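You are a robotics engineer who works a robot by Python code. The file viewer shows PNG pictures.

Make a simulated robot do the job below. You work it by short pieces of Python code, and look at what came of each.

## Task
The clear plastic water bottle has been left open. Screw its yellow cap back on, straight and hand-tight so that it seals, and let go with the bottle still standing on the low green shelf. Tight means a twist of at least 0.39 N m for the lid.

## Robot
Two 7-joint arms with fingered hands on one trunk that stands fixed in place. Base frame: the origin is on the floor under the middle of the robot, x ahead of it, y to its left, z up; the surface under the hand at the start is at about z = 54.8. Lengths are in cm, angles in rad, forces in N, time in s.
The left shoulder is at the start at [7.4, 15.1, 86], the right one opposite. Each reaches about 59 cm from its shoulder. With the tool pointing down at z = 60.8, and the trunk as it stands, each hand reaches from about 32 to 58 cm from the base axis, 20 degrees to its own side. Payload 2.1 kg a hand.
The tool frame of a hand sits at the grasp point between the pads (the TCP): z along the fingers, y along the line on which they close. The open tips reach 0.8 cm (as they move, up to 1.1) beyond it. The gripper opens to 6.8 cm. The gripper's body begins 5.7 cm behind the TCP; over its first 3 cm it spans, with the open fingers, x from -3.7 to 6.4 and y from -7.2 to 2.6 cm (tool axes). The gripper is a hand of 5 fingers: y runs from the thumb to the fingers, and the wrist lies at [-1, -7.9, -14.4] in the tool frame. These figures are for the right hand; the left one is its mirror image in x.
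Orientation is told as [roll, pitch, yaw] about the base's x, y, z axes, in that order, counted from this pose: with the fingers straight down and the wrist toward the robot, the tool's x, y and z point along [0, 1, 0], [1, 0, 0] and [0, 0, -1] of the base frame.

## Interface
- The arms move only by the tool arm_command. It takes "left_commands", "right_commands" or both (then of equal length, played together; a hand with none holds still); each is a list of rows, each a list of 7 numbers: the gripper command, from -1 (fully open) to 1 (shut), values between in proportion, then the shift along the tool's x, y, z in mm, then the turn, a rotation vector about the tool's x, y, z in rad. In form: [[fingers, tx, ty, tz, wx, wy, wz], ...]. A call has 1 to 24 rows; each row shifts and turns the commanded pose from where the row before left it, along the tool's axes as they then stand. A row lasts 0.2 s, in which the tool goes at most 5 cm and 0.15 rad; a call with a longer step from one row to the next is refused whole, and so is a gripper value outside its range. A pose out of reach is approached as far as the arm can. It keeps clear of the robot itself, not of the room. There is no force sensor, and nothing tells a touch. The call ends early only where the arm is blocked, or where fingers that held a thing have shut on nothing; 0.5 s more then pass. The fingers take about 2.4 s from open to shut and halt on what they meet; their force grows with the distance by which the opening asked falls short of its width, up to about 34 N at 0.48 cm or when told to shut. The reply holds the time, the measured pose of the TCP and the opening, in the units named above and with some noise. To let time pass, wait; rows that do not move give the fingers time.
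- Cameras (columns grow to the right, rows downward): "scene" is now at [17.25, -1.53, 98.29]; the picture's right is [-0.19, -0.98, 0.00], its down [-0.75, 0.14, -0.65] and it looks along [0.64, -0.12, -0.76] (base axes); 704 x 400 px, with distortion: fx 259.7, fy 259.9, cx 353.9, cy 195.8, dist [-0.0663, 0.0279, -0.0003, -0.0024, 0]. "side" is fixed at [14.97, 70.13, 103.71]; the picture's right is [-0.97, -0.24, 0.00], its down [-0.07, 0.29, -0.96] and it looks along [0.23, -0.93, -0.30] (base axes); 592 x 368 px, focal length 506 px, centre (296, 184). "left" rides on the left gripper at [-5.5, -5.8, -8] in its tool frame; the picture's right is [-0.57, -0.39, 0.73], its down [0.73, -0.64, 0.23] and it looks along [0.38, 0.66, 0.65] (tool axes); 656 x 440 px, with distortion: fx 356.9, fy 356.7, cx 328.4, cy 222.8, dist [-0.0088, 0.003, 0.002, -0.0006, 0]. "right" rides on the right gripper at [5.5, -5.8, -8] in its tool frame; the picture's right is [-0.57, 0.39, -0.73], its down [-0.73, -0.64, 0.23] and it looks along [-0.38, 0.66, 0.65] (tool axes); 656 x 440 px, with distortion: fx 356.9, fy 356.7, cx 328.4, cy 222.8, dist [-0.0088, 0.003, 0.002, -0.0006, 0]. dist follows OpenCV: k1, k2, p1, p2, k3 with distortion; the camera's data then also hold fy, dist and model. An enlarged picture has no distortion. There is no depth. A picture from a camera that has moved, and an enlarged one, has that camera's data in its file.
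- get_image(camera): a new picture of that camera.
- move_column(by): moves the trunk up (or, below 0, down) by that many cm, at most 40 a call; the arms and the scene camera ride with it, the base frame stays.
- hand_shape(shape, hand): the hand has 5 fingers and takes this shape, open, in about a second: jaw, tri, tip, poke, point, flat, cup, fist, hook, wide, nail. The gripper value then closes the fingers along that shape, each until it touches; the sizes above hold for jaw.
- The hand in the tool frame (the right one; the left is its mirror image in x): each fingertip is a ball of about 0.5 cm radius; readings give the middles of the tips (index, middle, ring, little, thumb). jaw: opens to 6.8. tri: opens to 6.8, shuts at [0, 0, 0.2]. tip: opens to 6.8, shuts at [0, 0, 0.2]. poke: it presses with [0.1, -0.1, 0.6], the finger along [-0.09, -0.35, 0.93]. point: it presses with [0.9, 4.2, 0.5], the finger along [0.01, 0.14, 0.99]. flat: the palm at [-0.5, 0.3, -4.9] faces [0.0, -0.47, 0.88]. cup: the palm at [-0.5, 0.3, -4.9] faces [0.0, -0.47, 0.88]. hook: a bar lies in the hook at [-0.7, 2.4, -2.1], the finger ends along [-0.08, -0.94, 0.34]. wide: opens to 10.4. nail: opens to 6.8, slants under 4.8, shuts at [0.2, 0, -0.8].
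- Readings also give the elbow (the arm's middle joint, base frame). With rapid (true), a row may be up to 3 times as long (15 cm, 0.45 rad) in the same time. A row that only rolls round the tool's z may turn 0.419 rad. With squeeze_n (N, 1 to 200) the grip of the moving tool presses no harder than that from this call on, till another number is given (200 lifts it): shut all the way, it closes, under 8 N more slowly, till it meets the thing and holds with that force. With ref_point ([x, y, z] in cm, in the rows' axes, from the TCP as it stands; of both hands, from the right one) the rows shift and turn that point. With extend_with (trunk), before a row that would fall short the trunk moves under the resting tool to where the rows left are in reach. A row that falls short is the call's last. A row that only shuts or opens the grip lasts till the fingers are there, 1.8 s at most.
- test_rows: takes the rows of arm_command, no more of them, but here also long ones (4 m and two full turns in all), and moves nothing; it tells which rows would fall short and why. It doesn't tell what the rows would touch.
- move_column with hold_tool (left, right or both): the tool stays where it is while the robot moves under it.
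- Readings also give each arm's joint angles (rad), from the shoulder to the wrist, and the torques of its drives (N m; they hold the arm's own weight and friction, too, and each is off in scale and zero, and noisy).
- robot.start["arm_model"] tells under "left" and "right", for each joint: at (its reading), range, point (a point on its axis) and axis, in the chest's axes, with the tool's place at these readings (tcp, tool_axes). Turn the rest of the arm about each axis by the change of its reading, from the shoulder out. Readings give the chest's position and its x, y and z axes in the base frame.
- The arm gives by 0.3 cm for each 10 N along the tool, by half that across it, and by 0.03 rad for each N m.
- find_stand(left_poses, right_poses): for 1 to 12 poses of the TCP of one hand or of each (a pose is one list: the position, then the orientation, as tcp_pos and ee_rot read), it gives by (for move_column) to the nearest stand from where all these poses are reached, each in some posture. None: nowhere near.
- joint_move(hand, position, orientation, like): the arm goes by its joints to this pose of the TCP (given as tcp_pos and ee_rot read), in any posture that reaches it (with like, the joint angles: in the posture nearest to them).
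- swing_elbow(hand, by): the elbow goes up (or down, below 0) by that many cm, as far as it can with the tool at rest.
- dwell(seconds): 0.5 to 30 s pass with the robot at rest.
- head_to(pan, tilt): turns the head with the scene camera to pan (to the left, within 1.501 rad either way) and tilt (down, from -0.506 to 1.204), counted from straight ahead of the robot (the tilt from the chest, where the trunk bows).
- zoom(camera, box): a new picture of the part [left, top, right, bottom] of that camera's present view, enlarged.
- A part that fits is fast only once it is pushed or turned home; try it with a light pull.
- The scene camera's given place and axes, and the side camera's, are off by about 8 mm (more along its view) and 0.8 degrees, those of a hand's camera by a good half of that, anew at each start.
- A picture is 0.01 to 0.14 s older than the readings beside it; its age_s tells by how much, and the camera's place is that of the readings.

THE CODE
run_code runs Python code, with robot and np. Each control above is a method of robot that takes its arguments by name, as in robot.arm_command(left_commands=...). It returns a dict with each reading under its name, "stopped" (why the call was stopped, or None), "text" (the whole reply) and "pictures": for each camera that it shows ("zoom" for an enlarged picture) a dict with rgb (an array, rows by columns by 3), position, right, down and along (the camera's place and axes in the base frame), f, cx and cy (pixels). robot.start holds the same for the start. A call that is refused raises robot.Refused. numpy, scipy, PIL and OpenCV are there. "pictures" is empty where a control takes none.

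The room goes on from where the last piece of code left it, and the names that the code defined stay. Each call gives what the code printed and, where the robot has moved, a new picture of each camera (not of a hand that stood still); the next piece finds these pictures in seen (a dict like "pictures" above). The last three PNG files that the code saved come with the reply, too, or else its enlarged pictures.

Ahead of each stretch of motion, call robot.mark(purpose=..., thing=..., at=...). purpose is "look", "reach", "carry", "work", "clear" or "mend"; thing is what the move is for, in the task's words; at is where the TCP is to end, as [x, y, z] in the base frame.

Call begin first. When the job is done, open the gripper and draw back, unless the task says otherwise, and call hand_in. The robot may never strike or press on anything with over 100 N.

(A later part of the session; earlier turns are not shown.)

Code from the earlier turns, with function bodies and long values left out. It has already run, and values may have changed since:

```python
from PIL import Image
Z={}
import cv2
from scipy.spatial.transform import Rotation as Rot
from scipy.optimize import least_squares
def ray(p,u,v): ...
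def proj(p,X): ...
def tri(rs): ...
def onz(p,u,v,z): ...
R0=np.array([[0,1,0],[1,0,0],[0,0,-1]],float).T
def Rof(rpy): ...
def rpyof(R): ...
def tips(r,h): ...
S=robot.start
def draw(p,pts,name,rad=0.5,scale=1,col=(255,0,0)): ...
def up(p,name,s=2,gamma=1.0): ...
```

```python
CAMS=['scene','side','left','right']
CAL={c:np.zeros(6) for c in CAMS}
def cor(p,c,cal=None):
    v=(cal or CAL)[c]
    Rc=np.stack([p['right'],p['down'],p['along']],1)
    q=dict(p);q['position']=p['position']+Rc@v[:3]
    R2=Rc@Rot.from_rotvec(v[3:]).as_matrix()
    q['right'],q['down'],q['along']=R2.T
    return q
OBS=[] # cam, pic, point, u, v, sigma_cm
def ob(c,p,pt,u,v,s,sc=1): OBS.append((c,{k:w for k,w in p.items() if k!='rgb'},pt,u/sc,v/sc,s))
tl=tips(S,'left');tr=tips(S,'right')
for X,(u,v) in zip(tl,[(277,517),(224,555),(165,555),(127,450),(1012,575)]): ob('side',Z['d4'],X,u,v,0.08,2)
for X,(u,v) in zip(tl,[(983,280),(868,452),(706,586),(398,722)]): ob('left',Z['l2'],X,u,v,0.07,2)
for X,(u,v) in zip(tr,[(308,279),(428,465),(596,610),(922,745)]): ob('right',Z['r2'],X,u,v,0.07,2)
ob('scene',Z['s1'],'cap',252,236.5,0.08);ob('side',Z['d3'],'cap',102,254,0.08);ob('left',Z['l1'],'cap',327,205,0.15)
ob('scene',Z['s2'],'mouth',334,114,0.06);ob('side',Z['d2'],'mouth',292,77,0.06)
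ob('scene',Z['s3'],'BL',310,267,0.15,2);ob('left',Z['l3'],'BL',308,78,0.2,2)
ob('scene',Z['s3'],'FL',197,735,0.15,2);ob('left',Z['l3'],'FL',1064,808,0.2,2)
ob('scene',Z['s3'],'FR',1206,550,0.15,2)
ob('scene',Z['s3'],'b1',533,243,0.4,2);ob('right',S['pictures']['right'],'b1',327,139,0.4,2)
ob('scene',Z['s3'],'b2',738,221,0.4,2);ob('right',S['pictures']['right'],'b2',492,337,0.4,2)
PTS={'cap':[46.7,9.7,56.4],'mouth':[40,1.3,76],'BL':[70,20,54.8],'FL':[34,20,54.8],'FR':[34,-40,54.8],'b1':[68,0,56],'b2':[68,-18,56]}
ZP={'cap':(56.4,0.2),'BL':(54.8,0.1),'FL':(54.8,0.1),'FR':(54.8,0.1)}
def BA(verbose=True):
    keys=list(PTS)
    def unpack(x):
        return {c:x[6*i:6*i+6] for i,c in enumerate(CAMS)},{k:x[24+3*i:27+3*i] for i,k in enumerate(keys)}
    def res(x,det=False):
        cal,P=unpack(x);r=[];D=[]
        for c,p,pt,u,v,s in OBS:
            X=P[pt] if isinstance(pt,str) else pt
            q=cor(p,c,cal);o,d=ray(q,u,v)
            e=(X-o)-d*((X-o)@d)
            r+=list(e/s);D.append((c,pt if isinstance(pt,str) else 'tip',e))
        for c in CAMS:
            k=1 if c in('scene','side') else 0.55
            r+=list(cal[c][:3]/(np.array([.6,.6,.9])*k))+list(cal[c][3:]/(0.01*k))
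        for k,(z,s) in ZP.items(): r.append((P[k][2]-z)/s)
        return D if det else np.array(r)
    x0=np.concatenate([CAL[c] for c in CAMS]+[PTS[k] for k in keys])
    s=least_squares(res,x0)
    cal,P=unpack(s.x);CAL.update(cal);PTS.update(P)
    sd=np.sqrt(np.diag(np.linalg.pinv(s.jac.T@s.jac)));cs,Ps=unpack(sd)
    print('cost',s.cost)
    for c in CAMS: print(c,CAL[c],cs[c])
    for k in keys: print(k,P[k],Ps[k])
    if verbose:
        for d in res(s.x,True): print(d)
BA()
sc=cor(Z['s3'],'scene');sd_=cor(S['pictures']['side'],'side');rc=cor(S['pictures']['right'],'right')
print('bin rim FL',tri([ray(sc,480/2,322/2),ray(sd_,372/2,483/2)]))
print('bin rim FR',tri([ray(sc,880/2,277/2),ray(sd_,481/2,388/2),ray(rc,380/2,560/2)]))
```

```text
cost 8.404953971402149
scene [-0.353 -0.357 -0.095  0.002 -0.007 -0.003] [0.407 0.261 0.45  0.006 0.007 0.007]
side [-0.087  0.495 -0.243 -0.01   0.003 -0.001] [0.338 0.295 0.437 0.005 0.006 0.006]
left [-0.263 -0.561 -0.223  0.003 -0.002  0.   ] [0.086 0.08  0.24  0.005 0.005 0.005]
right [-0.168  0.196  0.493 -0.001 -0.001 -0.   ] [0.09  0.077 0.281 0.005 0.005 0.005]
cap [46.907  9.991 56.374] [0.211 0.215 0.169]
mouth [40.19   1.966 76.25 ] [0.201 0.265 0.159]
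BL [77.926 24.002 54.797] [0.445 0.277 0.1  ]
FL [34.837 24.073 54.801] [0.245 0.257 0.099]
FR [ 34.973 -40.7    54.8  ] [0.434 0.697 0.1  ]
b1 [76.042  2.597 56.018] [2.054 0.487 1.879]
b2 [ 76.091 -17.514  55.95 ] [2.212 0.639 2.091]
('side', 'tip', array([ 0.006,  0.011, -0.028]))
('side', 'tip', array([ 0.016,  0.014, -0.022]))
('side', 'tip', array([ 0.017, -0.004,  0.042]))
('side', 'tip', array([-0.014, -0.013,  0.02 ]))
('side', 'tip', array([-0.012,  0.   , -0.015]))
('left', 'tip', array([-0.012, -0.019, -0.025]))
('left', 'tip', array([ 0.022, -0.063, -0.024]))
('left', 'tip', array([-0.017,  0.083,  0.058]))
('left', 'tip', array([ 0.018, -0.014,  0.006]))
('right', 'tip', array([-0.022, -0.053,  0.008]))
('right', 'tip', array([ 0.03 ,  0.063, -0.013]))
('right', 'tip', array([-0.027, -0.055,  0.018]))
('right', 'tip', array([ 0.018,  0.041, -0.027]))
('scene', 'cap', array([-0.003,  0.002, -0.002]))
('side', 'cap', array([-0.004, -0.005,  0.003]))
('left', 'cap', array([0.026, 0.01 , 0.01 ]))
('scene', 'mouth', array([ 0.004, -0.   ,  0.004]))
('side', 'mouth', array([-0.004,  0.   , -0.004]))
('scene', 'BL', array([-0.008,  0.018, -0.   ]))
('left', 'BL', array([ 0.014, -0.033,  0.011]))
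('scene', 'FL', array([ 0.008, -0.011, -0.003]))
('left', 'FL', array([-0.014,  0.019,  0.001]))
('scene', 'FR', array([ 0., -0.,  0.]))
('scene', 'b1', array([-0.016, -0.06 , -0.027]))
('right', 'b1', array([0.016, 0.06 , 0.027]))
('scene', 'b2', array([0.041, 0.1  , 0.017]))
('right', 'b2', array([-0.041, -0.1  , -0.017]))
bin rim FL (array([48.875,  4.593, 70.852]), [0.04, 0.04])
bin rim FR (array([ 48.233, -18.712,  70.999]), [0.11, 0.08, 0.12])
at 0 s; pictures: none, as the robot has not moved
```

```python
def circ(c,r,n=72,R=None):
    t=np.linspace(0,2*np.pi,n,endpoint=False)
    P=np.stack([r*np.cos(t),r*np.sin(t),0*t],1)
    if R is not None:P=P@R.T
    return P+np.array(c)
def drawc(p,cs,s=2,gamma=1):
    im=cv2.resize(p['rgb'],None,fx=s,fy=s,interpolation=cv2.INTER_CUBIC)
    im=(255*(im/255.)**gamma).astype(np.uint8)
    for P in cs:
        for u in proj(p,P)*s:
            if abs(u).max()<1e5: cv2.circle(im,(int(round(u[0])),int(round(u[1]))),1,(255,0,0),-1)
    return im
def width(p,c,X,px):
    q=cor(p,c);d=(X-q['position']);
    a=ray(q,*px[0])[1];b=ray(q,*px[1])[1]
    return np.arccos(a@b)*np.linalg.norm(d)
M=PTS['mouth'];C=PTS['cap']
print('cap w',width(Z['d3'],'side',C,[(48.5,282),(157,268)]))
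print('mouth w',width(Z['d2'],'side',M,[(243,78),(342,76)]))
print('ring w',width(Z['d2'],'side',M-[0,0,1.5],[(232,128),(357,126)]))
print('body w',width(Z['d1'],'side',M-[0,0,12],[(276,190),(364,187)]))
cs=[circ(M,1.25),circ(M-[0,0,1.3],1.58),circ(M-[0,0,1.7],1.65),circ([M[0],M[1],55.3],3.2),circ([M[0],M[1],61.5],3.25),circ([M[0],M[1],65.5],3.25),circ([M[0],M[1],68.5],3.2),circ(C,1.5),circ(C-[0,0,1.57],1.55)]
Image.fromarray(drawc(cor(Z['d1'],'side'),cs)).save('a.png')
Image.fromarray(drawc(cor(Z['s1'],'scene'),cs)).save('b.png')
Image.fromarray(drawc(cor(Z['d3'],'side'),cs)).save('c.png')
AM=S['arm_model']
def rotm(a,t):
    K=np.array([[0,-a[2],a[1]],[a[2],0,-a[0]],[-a[1],a[0],0]]);return np.eye(3)+np.sin(t)*K+(1-np.cos(t))*K@K
def fk(h,q,ch=None):
    m=AM[h];R=np.eye(3);t=np.zeros(3);Ps=[];As=[]
    cp,ca=ch if ch is not None else (np.array(S['chest position']),np.array(S['chest axes']).T)
    for i in range(7):
        p=np.array(m['point'][i]);a=np.array(m['axis'][i]);a=a/np.linalg.norm(a)
        Ps.append(cp+ca@(R@p+t));As.append(ca@R@a)
        Ri=rotm(a,q[i]-m['at'][i]);t=t+R@(p-Ri@p);R=R@Ri
    return cp+ca@(R@np.array(m['tcp'])+t),ca@R@np.array(m['tool_axes']).T,np.array(Ps),np.array(As)
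def ik(h,P,R,q0,ch=None,it=80,null=0.15):
    rg=np.array(AM[h]['range']);q=np.array(q0,float);mid=rg.mean(1);hw=(rg[:,1]-rg[:,0])/2
    for k in range(it):
        p,r,Ps,As=fk(h,q,ch)
        e=np.concatenate([(P-p)/20,Rot.from_matrix(R@r.T).as_rotvec()])
        J=np.vstack([np.cross(As,p-Ps).T/20,As.T])
        Ji=J.T@np.linalg.inv(J@J.T+1e-3*np.eye(6))
        g=-((q-mid)/hw)**5*(null if k<it-8 else 0)
        dq=Ji@e+(np.eye(7)-Ji@J)@g
        dq*=min(1,0.3/(abs(dq).max()+1e-9))
        q=np.clip(q+dq,rg[:,0],rg[:,1])
    p,r,Ps,As=fk(h,q,ch)
    return q,np.linalg.norm(P-p),np.linalg.norm(Rot.from_matrix(R@r.T).as_rotvec()),Ps
print(fk('left',S['left_joint angles'])[:3])
q=S['left_joint angles']
q,e1,e2,Ps=ik('left',np.array([46.9,10,55.8]),Rof([0,0,-0.8]),q);print('pick',q,e1,e2,Ps[3],Ps[5])
qp=q
for yaws in (range(-45,120,15),range(-45,-240,-15)):
    q=qp
    for y in yaws:
        q,e1,e2,Ps=ik('left',np.array([40.2,2,76]),Rof([0,0,np.radians(y)]),q,it=50);print(y,q,round(e1,2),round(e2,3),Ps[3],Ps[5])
```

```text
cap w 3.095785990024011
mouth w 2.4990604388020237
ring w 3.1741997694649466
body w 6.475187938765241
(array([33.872, 23.404, 90.058]), array([[-0.   ,  1.   ,  0.005],
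       [ 1.   ,  0.   ,  0.   ],
       [ 0.   ,  0.005, -1.   ]]), array([[  7.412,   9.209,  86.036],
       [  7.416,  15.129,  86.042],
       [ 10.328,  21.   ,  86.05 ],
       [ 18.403,  34.052,  88.175],
       [ 21.836,  32.226,  93.917],
       [ 25.88 ,  24.383, 104.409],
       [ 29.215,  24.384, 100.032]]))
pick [ 1.1    0.504 -0.995  1.137  1.195 -0.855 -0.421] 1.7763568394002505e-14 2.6059563201858105e-16 [23.536 23.814 73.868] [42.082 16.367 70.189]
-45 [ 1.644  0.596 -1.159  1.872  1.25  -1.326  0.439] 0.0 0.0 [26.684 25.464 83.741] [35.291  8.299 90.388]
-30 [ 1.791  0.6   -1.345  1.935  1.16  -1.327  0.825] 0.0 0.0 [26.844 25.419 86.14 ] [33.829  6.816 90.388]
-15 [ 1.915  0.552 -1.489  1.958  1.108 -1.4    1.178] 0.0 0.0 [27.22  24.423 88.225] [32.8    5.004 90.388]
0 [ 2.027  0.47  -1.615  1.937  1.123 -1.49   1.494] 0.0 0.0 [27.594 22.761 90.274] [32.276  2.987 90.389]
15 [ 2.125  0.368 -1.724  1.874  1.2   -1.57   1.77 ] 0.0 0.0 [27.8   20.643 92.155] [32.291  0.904 90.389]
30 [ 2.199  0.258 -1.814  1.775  1.321 -1.634  2.003] 0.0 0.0 [27.807 18.315 93.612] [32.845 -1.105 90.39 ]
45 [ 2.246  0.15  -1.888  1.644  1.463 -1.69   2.193] 0.0 0.0 [27.688 16.004 94.501] [33.9   -2.902 90.39 ]
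60 [ 2.268  0.05  -1.951  1.487  1.61  -1.747  2.349] 0.0 0.0 [27.546 13.861 94.784] [35.384 -4.365 90.39 ]
75 [ 2.262 -0.039 -2.004  1.308  1.748 -1.815  2.482] 0.0 0.0 [27.47  11.973 94.477] [37.196 -5.394 90.391]
90 [ 2.23  -0.116 -2.042  1.11   1.865 -1.9    2.605] 0.0 0.0 [27.492 10.362 93.625] [39.213 -5.92  90.391]
105 [ 2.172 -0.183 -2.058  0.887  1.949 -2.001  2.725] 0.0 0.0 [27.572  8.961 92.285] [41.297 -5.905 90.391]
-45 [ 1.644  0.596 -1.159  1.872  1.25  -1.326  0.439] 0.0 0.0 [26.684 25.464 83.741] [35.291  8.299 90.388]
-60 [ 1.685  0.611 -1.204  1.771  1.467 -1.233  0.086] 0.0 0.0 [26.615 25.719 84.435] [37.087  9.354 90.388]
-75 [ 1.682  0.576 -1.188  1.639  1.653 -1.264 -0.282] 0.0 0.0 [26.961 25.056 84.371] [39.096  9.908 90.389]
-90 [ 1.684  0.511 -1.171  1.481  1.8   -1.366 -0.624] 0.0 0.0 [27.567 23.762 84.38 ] [41.179  9.923 90.389]
-105 [ 1.714  0.427 -1.189  1.302  1.919 -1.498 -0.94 ] 0.0 0.0 [28.259 22.024 84.874] [43.196  9.399 90.39 ]
-120 [ 1.767  0.327 -1.248  1.103  2.016 -1.642 -1.244] 0.0 0.0 [28.885 19.859 85.809] [45.009  8.371 90.391]
-135 [ 1.826  0.204 -1.331  0.88   2.083 -1.799 -1.551] 0.0 0.0 [29.292 17.144 86.885] [46.493  6.908 90.392]
-150 [ 1.876  0.045 -1.411  0.609  2.088 -1.973 -1.884] 0.0 0.0 [29.28  13.616 87.77 ] [47.549  5.111 90.392]
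-165 [ 1.927 -0.198 -1.574  0.181  2.08  -2.007 -2.332] 2.22 0.161 [28.201  8.352 88.364] [47.747  3.248 90.562]
-180 [ 1.948 -0.244 -1.698  0.181  2.096 -2.007 -2.581] 2.78 0.238 [27.859  7.409 88.448] [47.12   1.405 90.886]
-195 [ 1.968 -0.295 -1.813  0.181  2.075 -2.007 -2.851] 3.26 0.286 [27.45   6.418 88.509] [46.356 -0.548 91.151]
-210 [ 1.979 -0.343 -1.885  0.181  2.006 -2.007 -3.002] 3.45 0.323 [27.033  5.511 88.492] [45.578 -2.338 91.213]
-225 [ 1.992 -0.342 -1.889  0.266  1.894 -2.007 -3.002] 3.38 0.441 [27.01   5.532 88.742] [44.924 -3.78  91.047]
at 0 s; pictures: a.png, b.png, c.png
```

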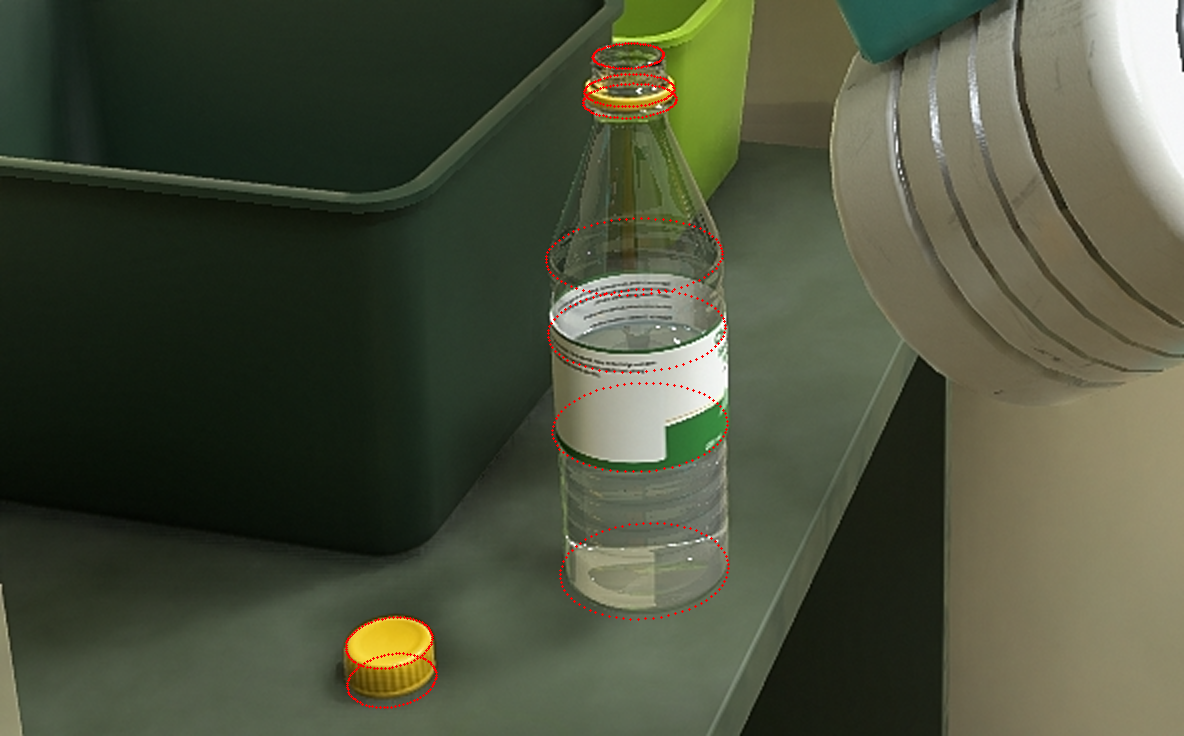

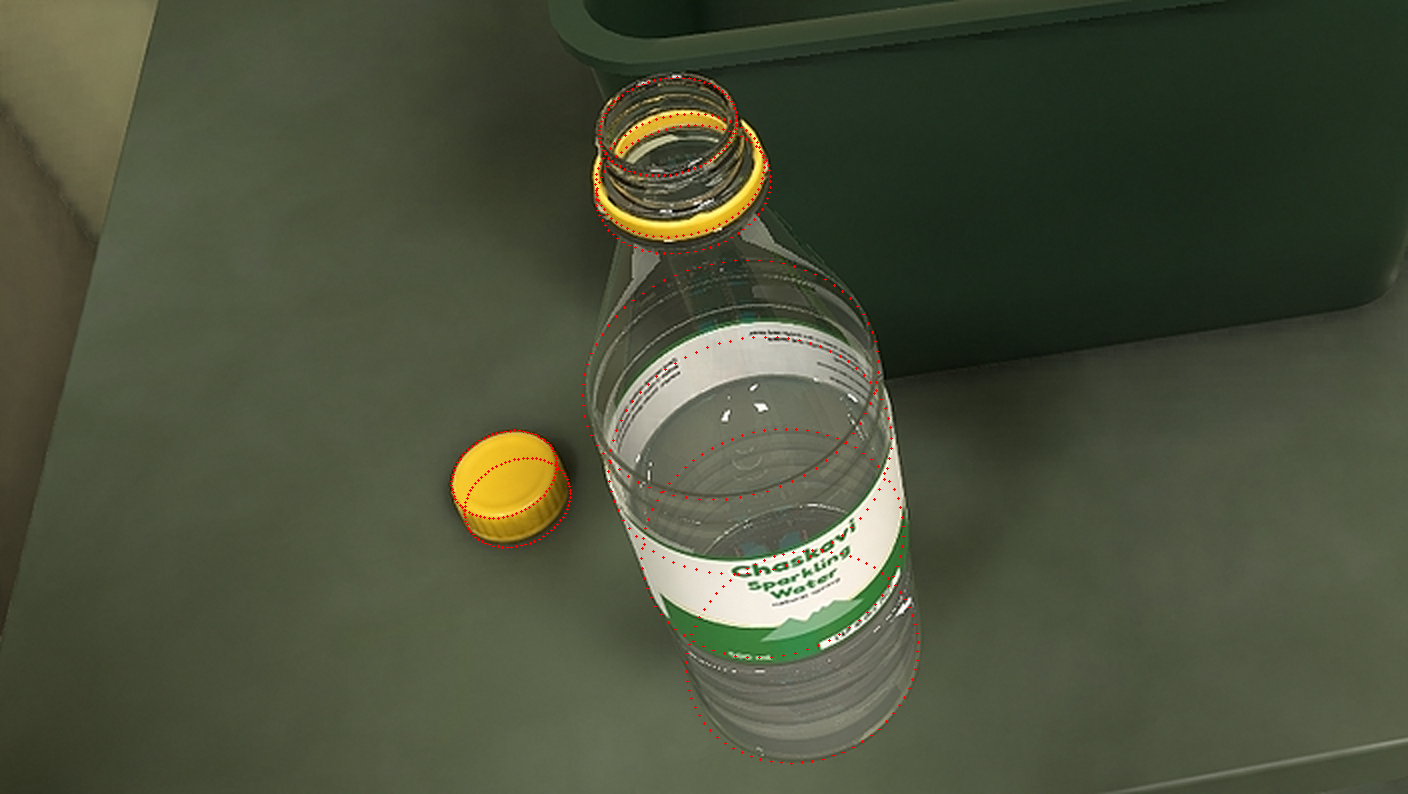

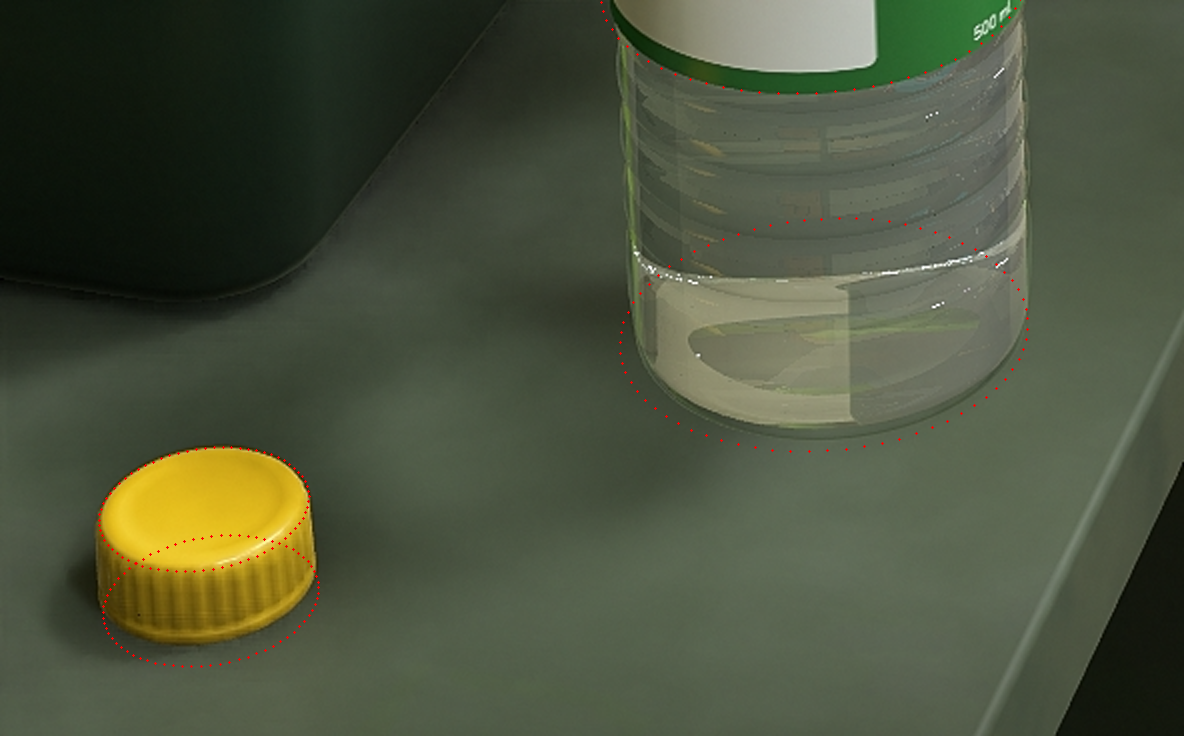

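```python
ZP['cap']=(56.05,0.12);BA(False)
def Rside(a):
    z=np.array([np.cos(a),np.sin(a),0]);x=np.array([0,0,1.]);return np.stack([x,np.cross(z,x),z],1)
from scipy.spatial.transform import Slerp
for a in (30,45,55,65,75,90):
    q=S['right_joint angles'];Ra=Rside(np.radians(a));sl=Slerp([0,1],Rot.from_matrix([R0,Ra]))
    for t in np.linspace(0,1,6):
        q,e1,e2,Ps=ik('right',np.array(S['right_tcp_pos'])*(1-t)+t*np.array([40.2,2,65]),sl(t).as_matrix(),q,it=25)
    print(a,q,round(e1,2),round(e2,3),Ps[3],Ps[5])
def rows_from(P0,Rr0,poses,grips):
    rows=[];P=np.array(P0,float);R=Rr0
    if np.isscalar(grips):grips=[grips]*len(poses)
    for (P1,R1),g in zip(poses,grips):
        rows.append([float(g)]+[float(v) for v in R.T@(P1-P)*10]+[float(v) for v in Rot.from_matrix(R.T@R1).as_rotvec()]);P=P1;R=R1
    return rows
def ease(n,k=0.25):
    t=(np.arange(n)+0.5)/n;v=np.minimum(1,np.minimum(t,1-t)/k);s=np.cumsum(v);return s/s[-1]
def path(ctrl,Ra,Rb,n,k=0.25,rend=1.0):
    from math import comb
    ctrl=np.array(ctrl,float);m=len(ctrl)-1;sl=Slerp([0,1],Rot.from_matrix([Ra,Rb]))
    return [(sum(comb(m,i)*t**i*(1-t)**(m-i)*ctrl[i] for i in range(m+1)),sl(min(1,t/rend)).as_matrix()) for t in ease(n,k)]
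CMD={'left':(np.array(S['left_tcp_pos']),R0.copy()),'right':(np.array(S['right_tcp_pos']),R0.copy())}
M=PTS['mouth'];C=PTS['cap']
RR=Rside(np.radians(65));RL=Rof([0,0,np.radians(-60)])
pre=np.array([M[0],M[1],65])-6*RR[:,2]
pr=path([CMD['right'][0],pre-7*RR[:,2]+[0,0,3],pre],R0,RR,18)
pl=path([CMD['left'][0],[C[0]-2,C[1]+6,75],[C[0]-0.7,C[1]+1.5,61]],R0,RL,18,rend=0.7)
rl=rows_from(*CMD['left'],pl,-0.5);rr=rows_from(*CMD['right'],pr,-1)
print(robot.test_rows(left_commands=rl,right_commands=rr)['text'])
```

```text
cost 8.673917555640935
scene [-0.195 -0.291 -0.114  0.002 -0.008 -0.003] [0.402 0.261 0.45  0.006 0.007 0.007]
side [-0.     0.325 -0.397 -0.013  0.002 -0.001] [0.336 0.285 0.434 0.005 0.006 0.006]
left [-0.27  -0.559 -0.241  0.004 -0.002  0.   ] [0.086 0.08  0.241 0.005 0.005 0.005]
right [-0.169  0.189  0.509 -0.002 -0.    -0.   ] [0.09  0.077 0.281 0.005 0.005 0.005]
cap [47.028  9.933 56.083] [0.206 0.214 0.112]
mouth [40.256  1.86  76.089] [0.199 0.261 0.143]
BL [77.902 23.93  54.794] [0.444 0.275 0.1  ]
FL [34.79  23.996 54.794] [0.245 0.255 0.099]
FR [ 34.898 -40.78   54.8  ] [0.433 0.695 0.1  ]
b1 [76.001  2.516 56.024] [2.05  0.485 1.875]
b2 [ 76.073 -17.595  55.93 ] [2.208 0.637 2.086]
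30 [ 0.346  0.056 -0.908  1.659 -1.393 -1.042  3.002] 0.04 0.017 [ 11.198 -14.276  64.391] [23.784  1.667 64.013]
45 [ 0.224  0.104 -0.698  1.773 -1.319 -0.582  2.922] 0.0 0.0 [  8.92  -15.691  64.111] [24.43  -2.57  64.012]
55 [ 0.137  0.023 -0.468  1.8   -0.917 -0.193  2.451] 0.0 0.0 [  7.328 -14.395  64.059] [25.463 -5.239 64.013]
65 [ 0.242  0.203 -0.536  1.784 -0.449 -0.129  2.19 ] 0.0 0.0 [  9.549 -18.177  64.379] [26.945 -7.688 64.013]
75 [ 0.393  0.385 -0.67   1.728 -0.072 -0.034  2.036] 0.0 0.0 [ 12.481 -21.782  65.731] [28.829 -9.843 64.014]
90 [ 0.829  0.628 -1.183  1.569  0.626  0.252  1.74 ] 0.0 0.0 [ 18.728 -25.971  70.676] [ 32.282 -12.383  64.014]
every row is in reach
left fingertips at the last pose, as now bent (base frame): [[47.7, 7.9, 60.9], [48.7, 8.3, 60.8], [49.7, 8.9, 61.1], [50.4, 9.6, 62.4], [44.2, 14.7, 61.0]]
right fingertips at the last pose, as now bent (base frame): [[41.1, -5.0, 65.4], [41.2, -5.0, 64.3], [41.1, -5.2, 63.2], [40.4, -6.2, 62.2], [34.1, -1.8, 65.0]]
at 0 s; pictures: scene, side
```

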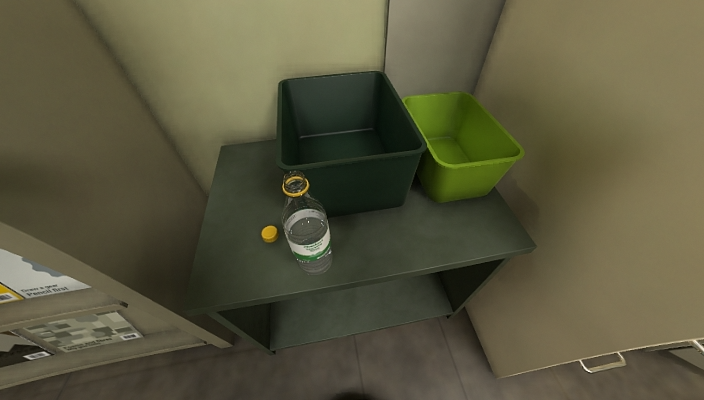

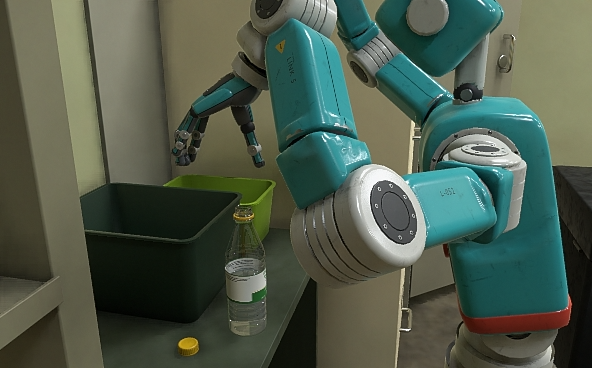

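```python
lc=cor(Z['l3'],'left');print(onz(lc,1022/2,862/2,0),onz(lc,633/2,458/2,0))
s0=cor(S['pictures']['scene'],'scene');print(onz(s0,233,346,0))
sc=cor(Z['s3'],'scene')
print([onz(sc,u/2,v/2,70.9) for u,v in [(466,300),(470,318),(485,331),(505,334),(467,200),(850,290),(886,262)]])
d1=cor(Z['d1'],'side');print([onz(d1,u/2,v/2,54.8) for u,v in [(200,535),(390,553),(435,535),(540,405)]])
RR=Rside(np.radians(72));RL=Rof([0,0,np.radians(-55)])
pre=np.array([M[0],M[1],65])-5*RR[:,2]
pr=path([CMD['right'][0],pre-9*RR[:,2]+[0,0,2],pre],R0,RR,18)
pl=path([CMD['left'][0],[C[0]-3,C[1]+5,76],[C[0]-0.3,C[1]+0.6,59.5]],R0,RL,18,rend=0.8)
for h,pp in(('left',pl),('right',pr)):
    q=S[h+'_joint angles'];sx=-1 if h=='left' else 1
    for P,R in pp[1::2]:
        q,e1,e2,Ps=ik(h,P,R,q,it=15)
        print(h,P.round(1),'cam',(P+R@[5.5*sx,-5.8,-8]).round(1),'idx',(P+R@[1.5*sx,4.8 if sx<0 else 6.3,0]).round(1),'elb',Ps[3].round(1),'wr',Ps[5].round(1))
```

```text
[41.438 36.43   0.   ] [79.114 36.076  0.   ]
[41.555 36.196  0.   ]
[array([50.841,  5.258, 70.9  ]), array([49.242,  5.019, 70.9  ]), array([48.01 ,  4.192, 70.9  ]), array([47.564,  3.106, 70.9  ]), array([61.081,  5.297, 70.9  ]), array([ 47.595, -16.852,  70.9  ]), array([ 49.671, -19.86 ,  70.9  ])]
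[array([58.224,  3.666, 54.8  ]), array([50.376,  2.987, 54.8  ]), array([49.195,  1.398, 54.8  ]), array([48.986, -9.186, 54.8  ])]
left [35.  22.8 88.9] cam [29.  17.6 96.9] idx [39.7 21.2 88.9] elb [17.4 34.5 88.8] wr [ 27.1  24.1 103.3]
left [36.8 21.2 86.1] cam [30.2 16.7 94.1] idx [41.3 19.  86.1] elb [17.4 34.6 88.1] wr [ 29.1  23.5 100.5]
left [39.2 19.  81.9] cam [31.9 15.7 89.9] idx [43.2 16.  81.9] elb [18.4 34.2 86.8] wr [32.  22.5 96.3]
left [41.3 16.9 77.6] cam [33.6 15.  85.6] idx [44.8 13.3 77.6] elb [19.7 33.3 85.2] wr [34.9 21.7 91.9]
left [43.2 15.  73.1] cam [35.2 14.5 81.1] idx [45.9 10.8 73.1] elb [21.2 32.  83.3] wr [37.7 20.8 87.5]
left [44.7 13.3 68.5] cam [36.7 14.2 76.5] idx [46.6  8.7 68.5] elb [22.8 30.1 81.3] wr [40.3 20.  82.9]
left [45.9 11.8 63.8] cam [38.1 13.4 71.8] idx [47.4  7.  63.8] elb [24.  27.8 79.1] wr [42.2 18.8 78.2]
left [46.5 10.8 60.6] cam [38.7 12.4 68.6] idx [48.1  6.  60.6] elb [24.4 26.2 77.5] wr [42.8 17.9 75. ]
left [46.7 10.5 59.5] cam [38.9 12.1 67.5] idx [48.3  5.7 59.5] elb [24.5 25.5 76.9] wr [43.  17.6 73.9]
right [ 38.8 -14.   96.3] cam [ 33.   -8.8 104.5] idx [ 45.1 -12.5  96.4] elb [ 22.4 -27.5  96.3] wr [ 30.8 -15.6 110.5]
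right [ 38.3 -13.3  90.6] cam [32.4 -9.4 99.4] idx [ 44.6 -12.1  91.1] elb [ 21.  -31.   92.6] wr [ 29.9 -16.9 104.2]
right [ 37.8 -12.2  83.1] cam [ 31.6 -10.1  92.4] idx [ 44.1 -11.3  84.1] elb [ 18.1 -34.2  88. ] wr [ 28.7 -18.4  95.3]
right [ 37.5 -10.8  76.9] cam [ 31.  -10.6  86.2] idx [ 43.8 -10.4  78.3] elb [ 15.5 -35.4  85.1] wr [ 27.7 -19.3  87.1]
right [37.4 -9.1 72. ] cam [ 30.6 -10.8  80.9] idx [43.7 -9.3 73.6] elb [ 14.8 -35.4  82.2] wr [ 27.  -19.3  79.6]
right [37.6 -7.2 68.4] cam [ 30.4 -10.6  76.4] idx [43.8 -8.  70.1] elb [ 14.1 -34.   77.1] wr [ 26.6 -18.4  73.2]
right [38.1 -5.  66. ] cam [30.5 -9.8 72.9] idx [44.2 -6.5 67.7] elb [ 11.4 -29.9  70.4] wr [ 26.5 -16.6  67.8]
right [38.5 -3.5 65.2] cam [30.6 -9.  71. ] idx [44.6 -5.3 66.7] elb [  9.9 -26.   67.1] wr [ 26.6 -14.8  64.8]
right [38.7 -2.9 65. ] cam [30.7 -8.7 70.5] idx [44.7 -4.8 66.5] elb [  9.6 -24.7  66.4] wr [ 26.7 -14.1  64. ]
at 0 s; pictures: none, as the robot has not moved
```

```python
LOG=[]
def brief(r):
    print('t',r['time'],'stopped',r['stopped'],'chest',r['chest position'])
    for h in('left','right'):
        print(' ',h,r[h+'_tcp_pos'],r[h+'_ee_rot'],'gap',r[h+'_finger_gap'],'err',(np.array(r[h+'_tcp_pos'])-CMD[h][0]).round(2),Rot.from_matrix(Rof(r[h+'_ee_rot'])@CMD[h][1].T).as_rotvec().round(3))
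        print('    q',r[h+'_joint angles'],'tau',r[h+'_joint torques'])
        print('    tips',r[h+'_fingertips'])
def go(left=None,gl=None,right=None,gr=None,quiet=False,**kw):
    a={}
    if left is not None:a['left_commands']=rows_from(*CMD['left'],left,gl)
    if right is not None:a['right_commands']=rows_from(*CMD['right'],right,gr)
    r=robot.arm_command(**a,**kw)
    if left is not None:CMD['left']=left[-1]
    if right is not None:CMD['right']=right[-1]
    LOG.append(r)
    if not quiet:brief(r)
    if r['stopped']:print(r['text'])
    return r
robot.mark(purpose='reach',thing='clear plastic water bottle',at=[float(M[0]),float(M[1]),65.])
r=robot.hand_shape(shape='wide',hand='right')
robot.mark(purpose='reach',thing='yellow cap',at=[float(C[0]),float(C[1]),56.])
r=robot.hand_shape(shape='tri',hand='left');brief(r)
r=go(pl,list(np.linspace(-1,-0.5,18)),pr,-1)
print(r['text'])
```

```text
t 1.8 stopped None chest [5.93, 0.1, 86.47]
  left [34.34, 23.38, 89.8] [-0.002, 0.002, -0.001] gap 6.41 err [ 0.   -0.01 -0.02] [-0.002  0.002 -0.001]
    q [1.819, 1.108, -0.599, 1.96, 1.445, -2.016, 0.688] tau [3.48, -0.03, 1.45, -0.22, -0.24, 0.14, 0.02]
    tips [[-0.58, 3.82, 0.22], [0.6, 3.9, 0.27], [1.73, -0.49, -3.27], [2.43, -0.68, -3.58], [0.03, -3.89, 0.14]]
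  right [39.04, -14.17, 98.24] [-0.002, 0.003, 0.0] gap 10.29 err [ 0.02 -0.03 -0.03] [-0.002  0.003  0.   ]
    q [2.347, 0.595, -1.028, 1.396, 1.377, -2.019, 0.73] tau [4.6, -0.88, 1.89, -0.18, -0.16, 0.14, 0.0]
    tips [[0.33, 5.72, -1.01], [-0.7, 5.68, -0.88], [-1.8, 5.63, -1.11], [-3.09, 5.21, -2.47], [-0.06, -5.47, -0.98]]
t 6.7 stopped None chest [5.92, 0.06, 86.49]
  left [46.5, 10.54, 59.57] [0.0, 0.0, -0.957] gap 4.8 err [-0.23  0.01  0.07] [0.    0.    0.003]
    q [1.197, 0.595, -1.033, 1.243, 1.365, -0.969, -0.546] tau [5.14, 1.04, 2.03, 0.94, 0.13, 0.15, 0.04]
    tips [[-0.48, 3.07, 0.24], [0.52, 2.95, 0.29], [1.65, -0.57, -3.55], [2.45, -0.46, -4.01], [0.07, -3.12, 0.21]]
  right [38.48, -2.89, 64.92] [1.57, 0.004, -0.312] gap 10.29 err [-0.23  0.01 -0.08] [0.    0.004 0.002]
    q [0.225, 0.522, -0.539, 1.878, -0.386, 0.0, 2.386] tau [2.35, 1.69, 1.08, 2.09, 0.02, 0.14, -0.05]
    tips [[0.33, 5.72, -1.01], [-0.7, 5.68, -0.88], [-1.8, 5.63, -1.11], [-3.09, 5.21, -2.47], [-0.06, -5.47, -0.98]]
time: 6.7
left_tcp_pos: [46.5, 10.54, 59.57]
left_ee_rot: [0.0, 0.0, -0.957]
left_finger_gap: 4.8
left_shape: tri
left_fingertips: [[-0.48, 3.07, 0.24], [0.52, 2.95, 0.29], [1.65, -0.57, -3.55], [2.45, -0.46, -4.01], [0.07, -3.12, 0.21]]
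left_joint angles: [1.197, 0.595, -1.033, 1.243, 1.365, -0.969, -0.546]
left_joint torques: [5.14, 1.04, 2.03, 0.94, 0.13, 0.15, 0.04]
left_elbow: [23.8, 25.72, 76.06]
right_tcp_pos: [38.48, -2.89, 64.92]
right_ee_rot: [1.57, 0.004, -0.312]
right_finger_gap: 10.29
right_shape: wide
right_fingertips: [[0.33, 5.72, -1.01], [-0.7, 5.68, -0.88], [-1.8, 5.63, -1.11], [-3.09, 5.21, -2.47], [-0.06, -5.47, -0.98]]
right_joint angles: [0.225, 0.522, -0.539, 1.878, -0.386, 0.0, 2.386]
right_joint torques: [2.35, 1.69, 1.08, 2.09, 0.02, 0.14, -0.05]
right_elbow: [9.31, -24.98, 66.4]
left joints allow a turn about the tool's z of: [0.524, -2.443]
right joints allow a turn about the tool's z of: [3.491, -6.283]
trunk travel left (down, up): [-10.4, 80.0]
chest position: [5.92, 0.06, 86.49]
chest axes: [[0.9691, 0.0, -0.2465], [0.0, 1.0, -0.0001], [0.2465, 0.0001, 0.9691]]
head pan, tilt: [-0.188, 0.862]
at 7 s; pictures: scene, right, left, side
```

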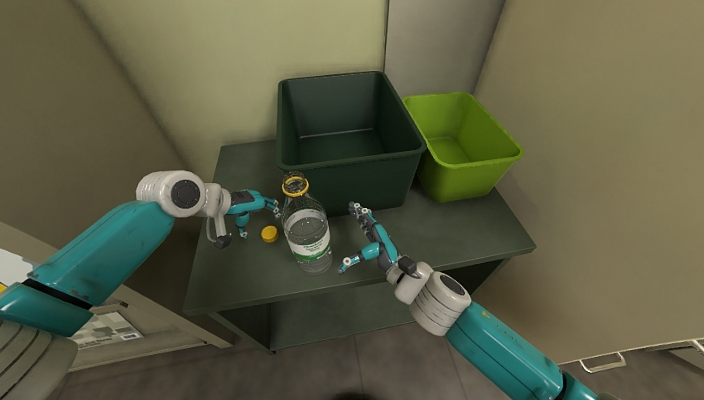

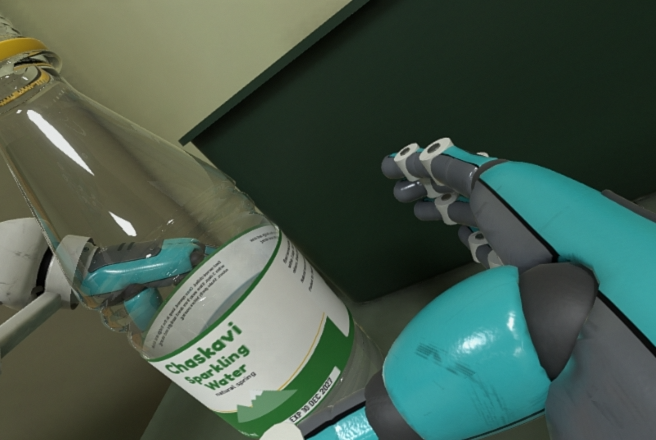

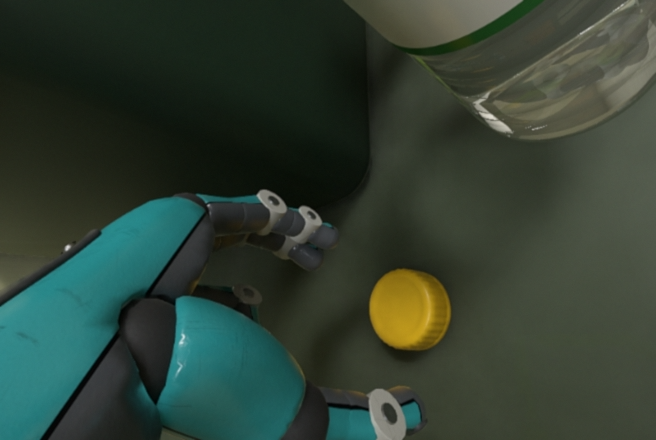

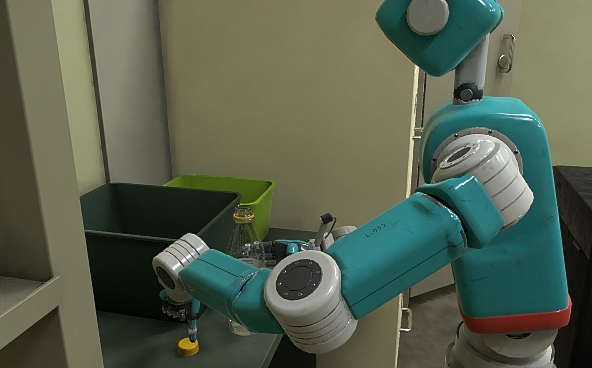

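```python
r1=r;P1=dict(seen)
def zm(k,c,box):
    z=robot.zoom(camera=c,box=box);Z[k]=z['pictures']['zoom'];return z
z=zm('s4','scene',[225,185,315,250]);print(z.keys())
zm('s5','scene',[300,195,420,280])
zm('l4','left',[270,200,480,440])
def ball(p,X,r=0.5,n=36):
    d=X-p['position'];d/=np.linalg.norm(d);a=np.cross(d,[0,0,1]);a/=np.linalg.norm(a);b=np.cross(d,a)
    return circ(X,r,n,np.stack([a,b,d],1))
def show(k,c,name,r=None,cs=(),s=2,gamma=0.7):
    p=cor(Z[k] if isinstance(k,str) else k,c);L=list(cs)
    if r is not None:
        for h in('left','right'):
            L+=[ball(p,X) for X in tips(r,h) if (X-p['position'])@p['along']>1]
    Image.fromarray(drawc(p,L,s,gamma)).save(name)
cs=[circ(C,1.45),circ(C-[0,0,1.22],1.55)]
show('s4','scene','a.png',r1,cs);show('s5','scene','b.png',r1);show('l4','left','c.png',r1,cs)
```

```text
dict_keys(['stopped', 'text', '6.02 times; it has an f, cx and cy of its own', 'pictures'])
at 7 s; pictures: a.png, b.png, c.png
```

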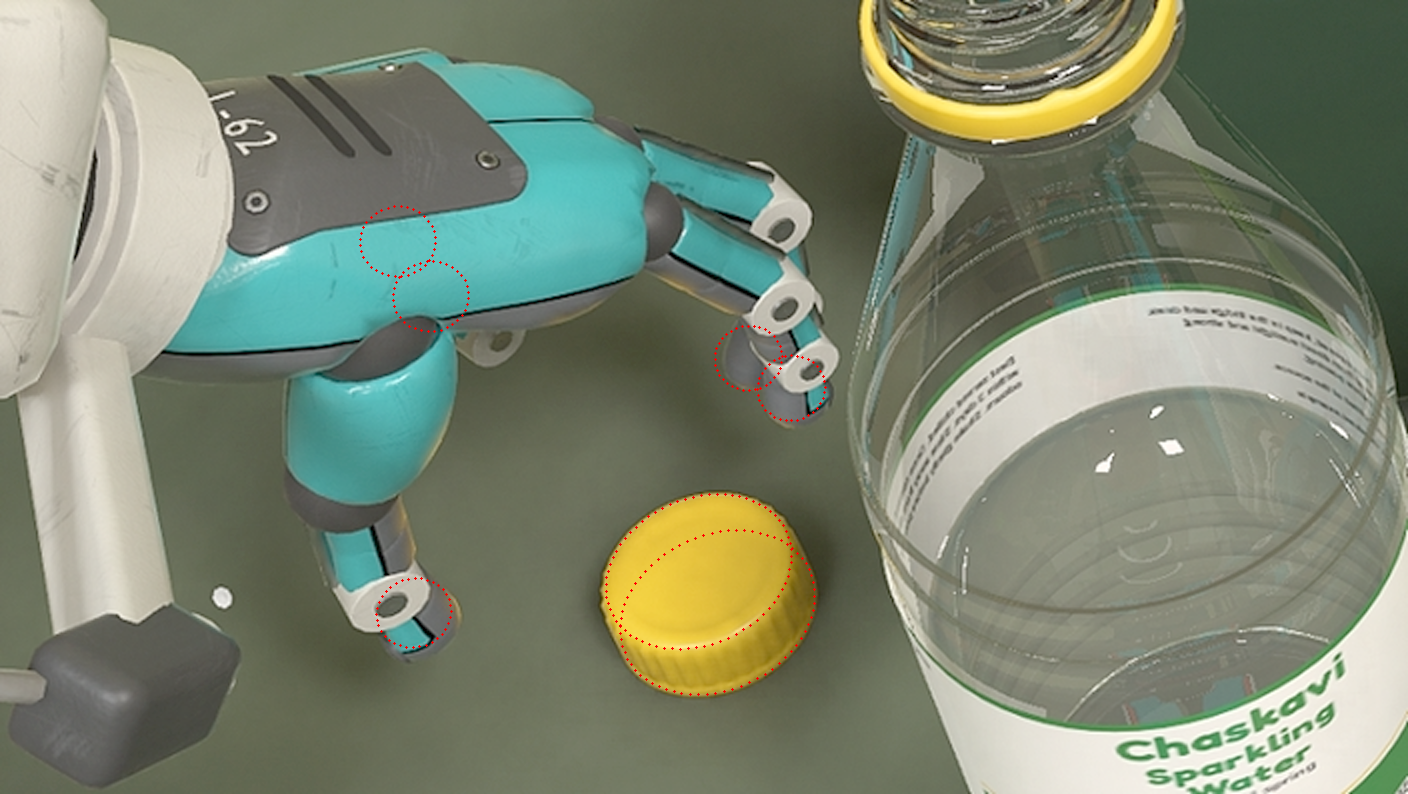

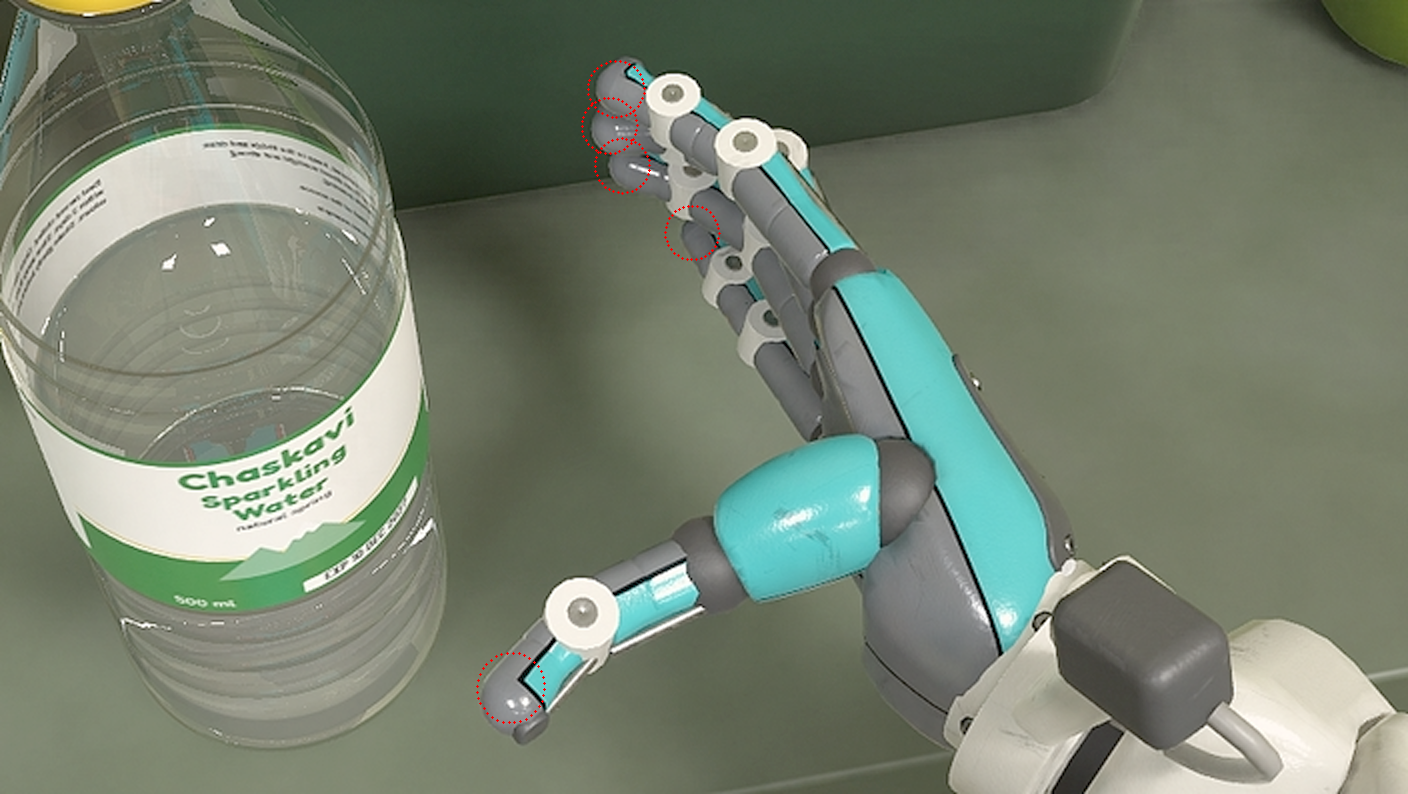

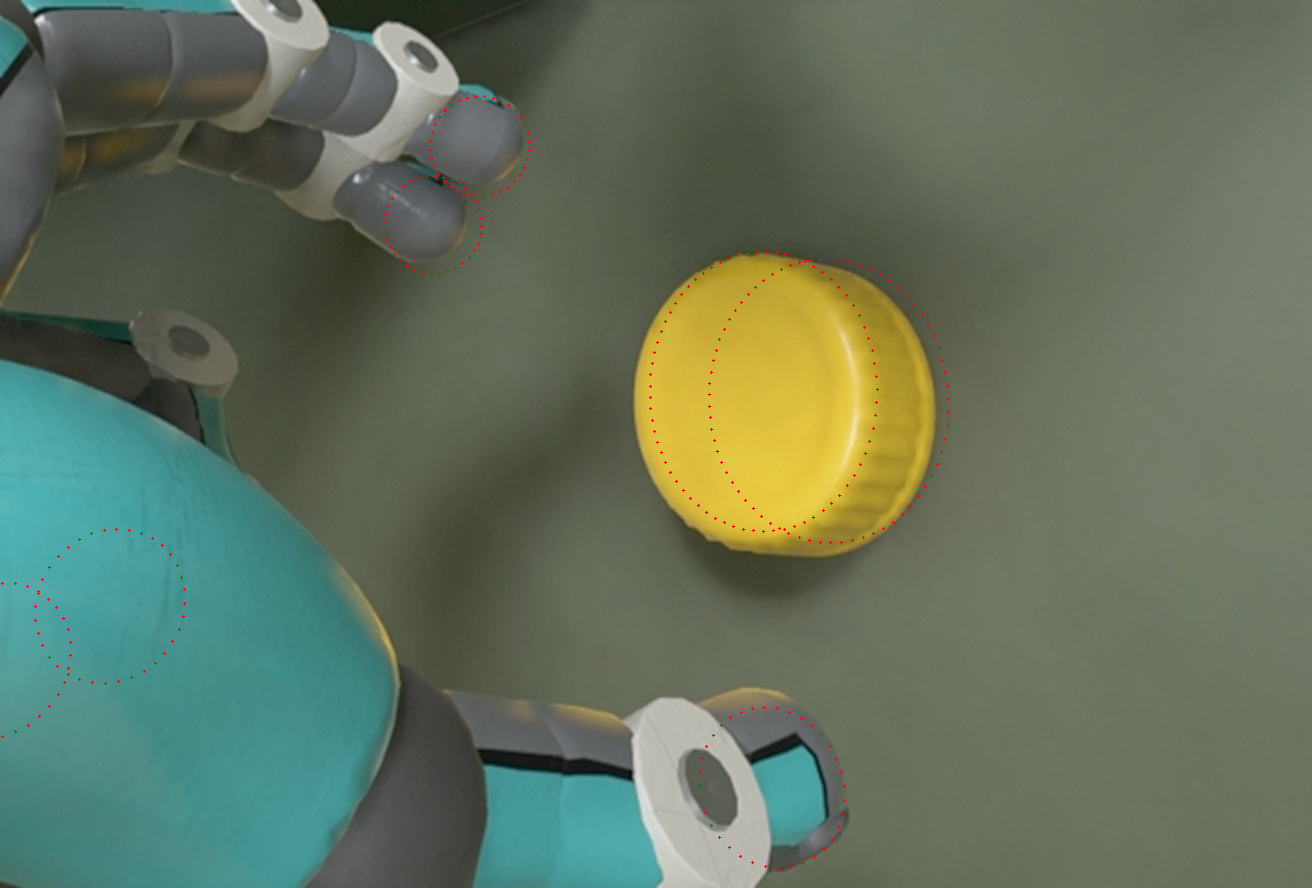

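```python
tl=tips(r1,'left');tr=tips(r1,'right')
for i,(u,v) in zip((0,1,4),[(478,139),(421,217),(762,774)]): ob('left',Z['l4'],tl[i],u,v,0.06,2)
for i,(u,v) in zip((0,1,4),[(794,394),(752,361),(423,619)]): ob('scene',Z['s4'],tl[i],u,v,0.07,2)
for i,(u,v) in zip((0,1,2,4),[(622,86),(616,129),(632,170),(514,697)]): ob('scene',Z['s5'],tr[i],u,v,0.07,2)
ob('left',Z['l4'],'cap',752,400,0.06,2)
BA(False)
M=PTS['mouth'];C=PTS['cap']
def bottle(M): return [circ(M,1.25),circ(M-[0,0,1.3],1.58),circ(M-[0,0,1.7],1.65),circ(M-[0,0,14.75],3.25),circ(M-[0,0,9.95],3.25)]
cs=bottle(M)+[circ(C,1.45),circ(C-[0,0,1.22],1.55)]
show(P1['right'],'right','a.png',r1,cs);show(P1['left'],'left','b.png',r1,cs)
zm('d5','side',[150,285,260,365]);show('d5','side','c.png',r1,cs)
```

```text
cost 14.86322397792353
scene [-0.098 -0.37   0.184  0.001 -0.013 -0.001] [0.203 0.201 0.197 0.005 0.005 0.003]
side [ 0.145  0.271 -0.432 -0.014 -0.001 -0.   ] [0.254 0.256 0.417 0.004 0.005 0.005]
left [-0.195 -0.531 -0.263  0.003 -0.005  0.001] [0.052 0.06  0.107 0.004 0.003 0.004]
right [-0.167  0.201  0.485 -0.001 -0.001  0.   ] [0.09  0.075 0.279 0.005 0.005 0.005]
cap [47.081 10.064 56.075] [0.093 0.053 0.103]
mouth [40.338  1.86  76.046] [0.123 0.102 0.118]
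BL [77.993 24.081 54.796] [0.29  0.188 0.099]
FL [34.892 24.078 54.798] [0.149 0.162 0.099]
FR [ 35.04  -40.318  54.8  ] [0.231 0.367 0.1  ]
b1 [76.229  2.679 55.816] [1.957 0.417 1.73 ]
b2 [ 76.558 -17.544  55.443] [2.049 0.597 1.851]
at 7 s; pictures: a.png, b.png, c.png
```

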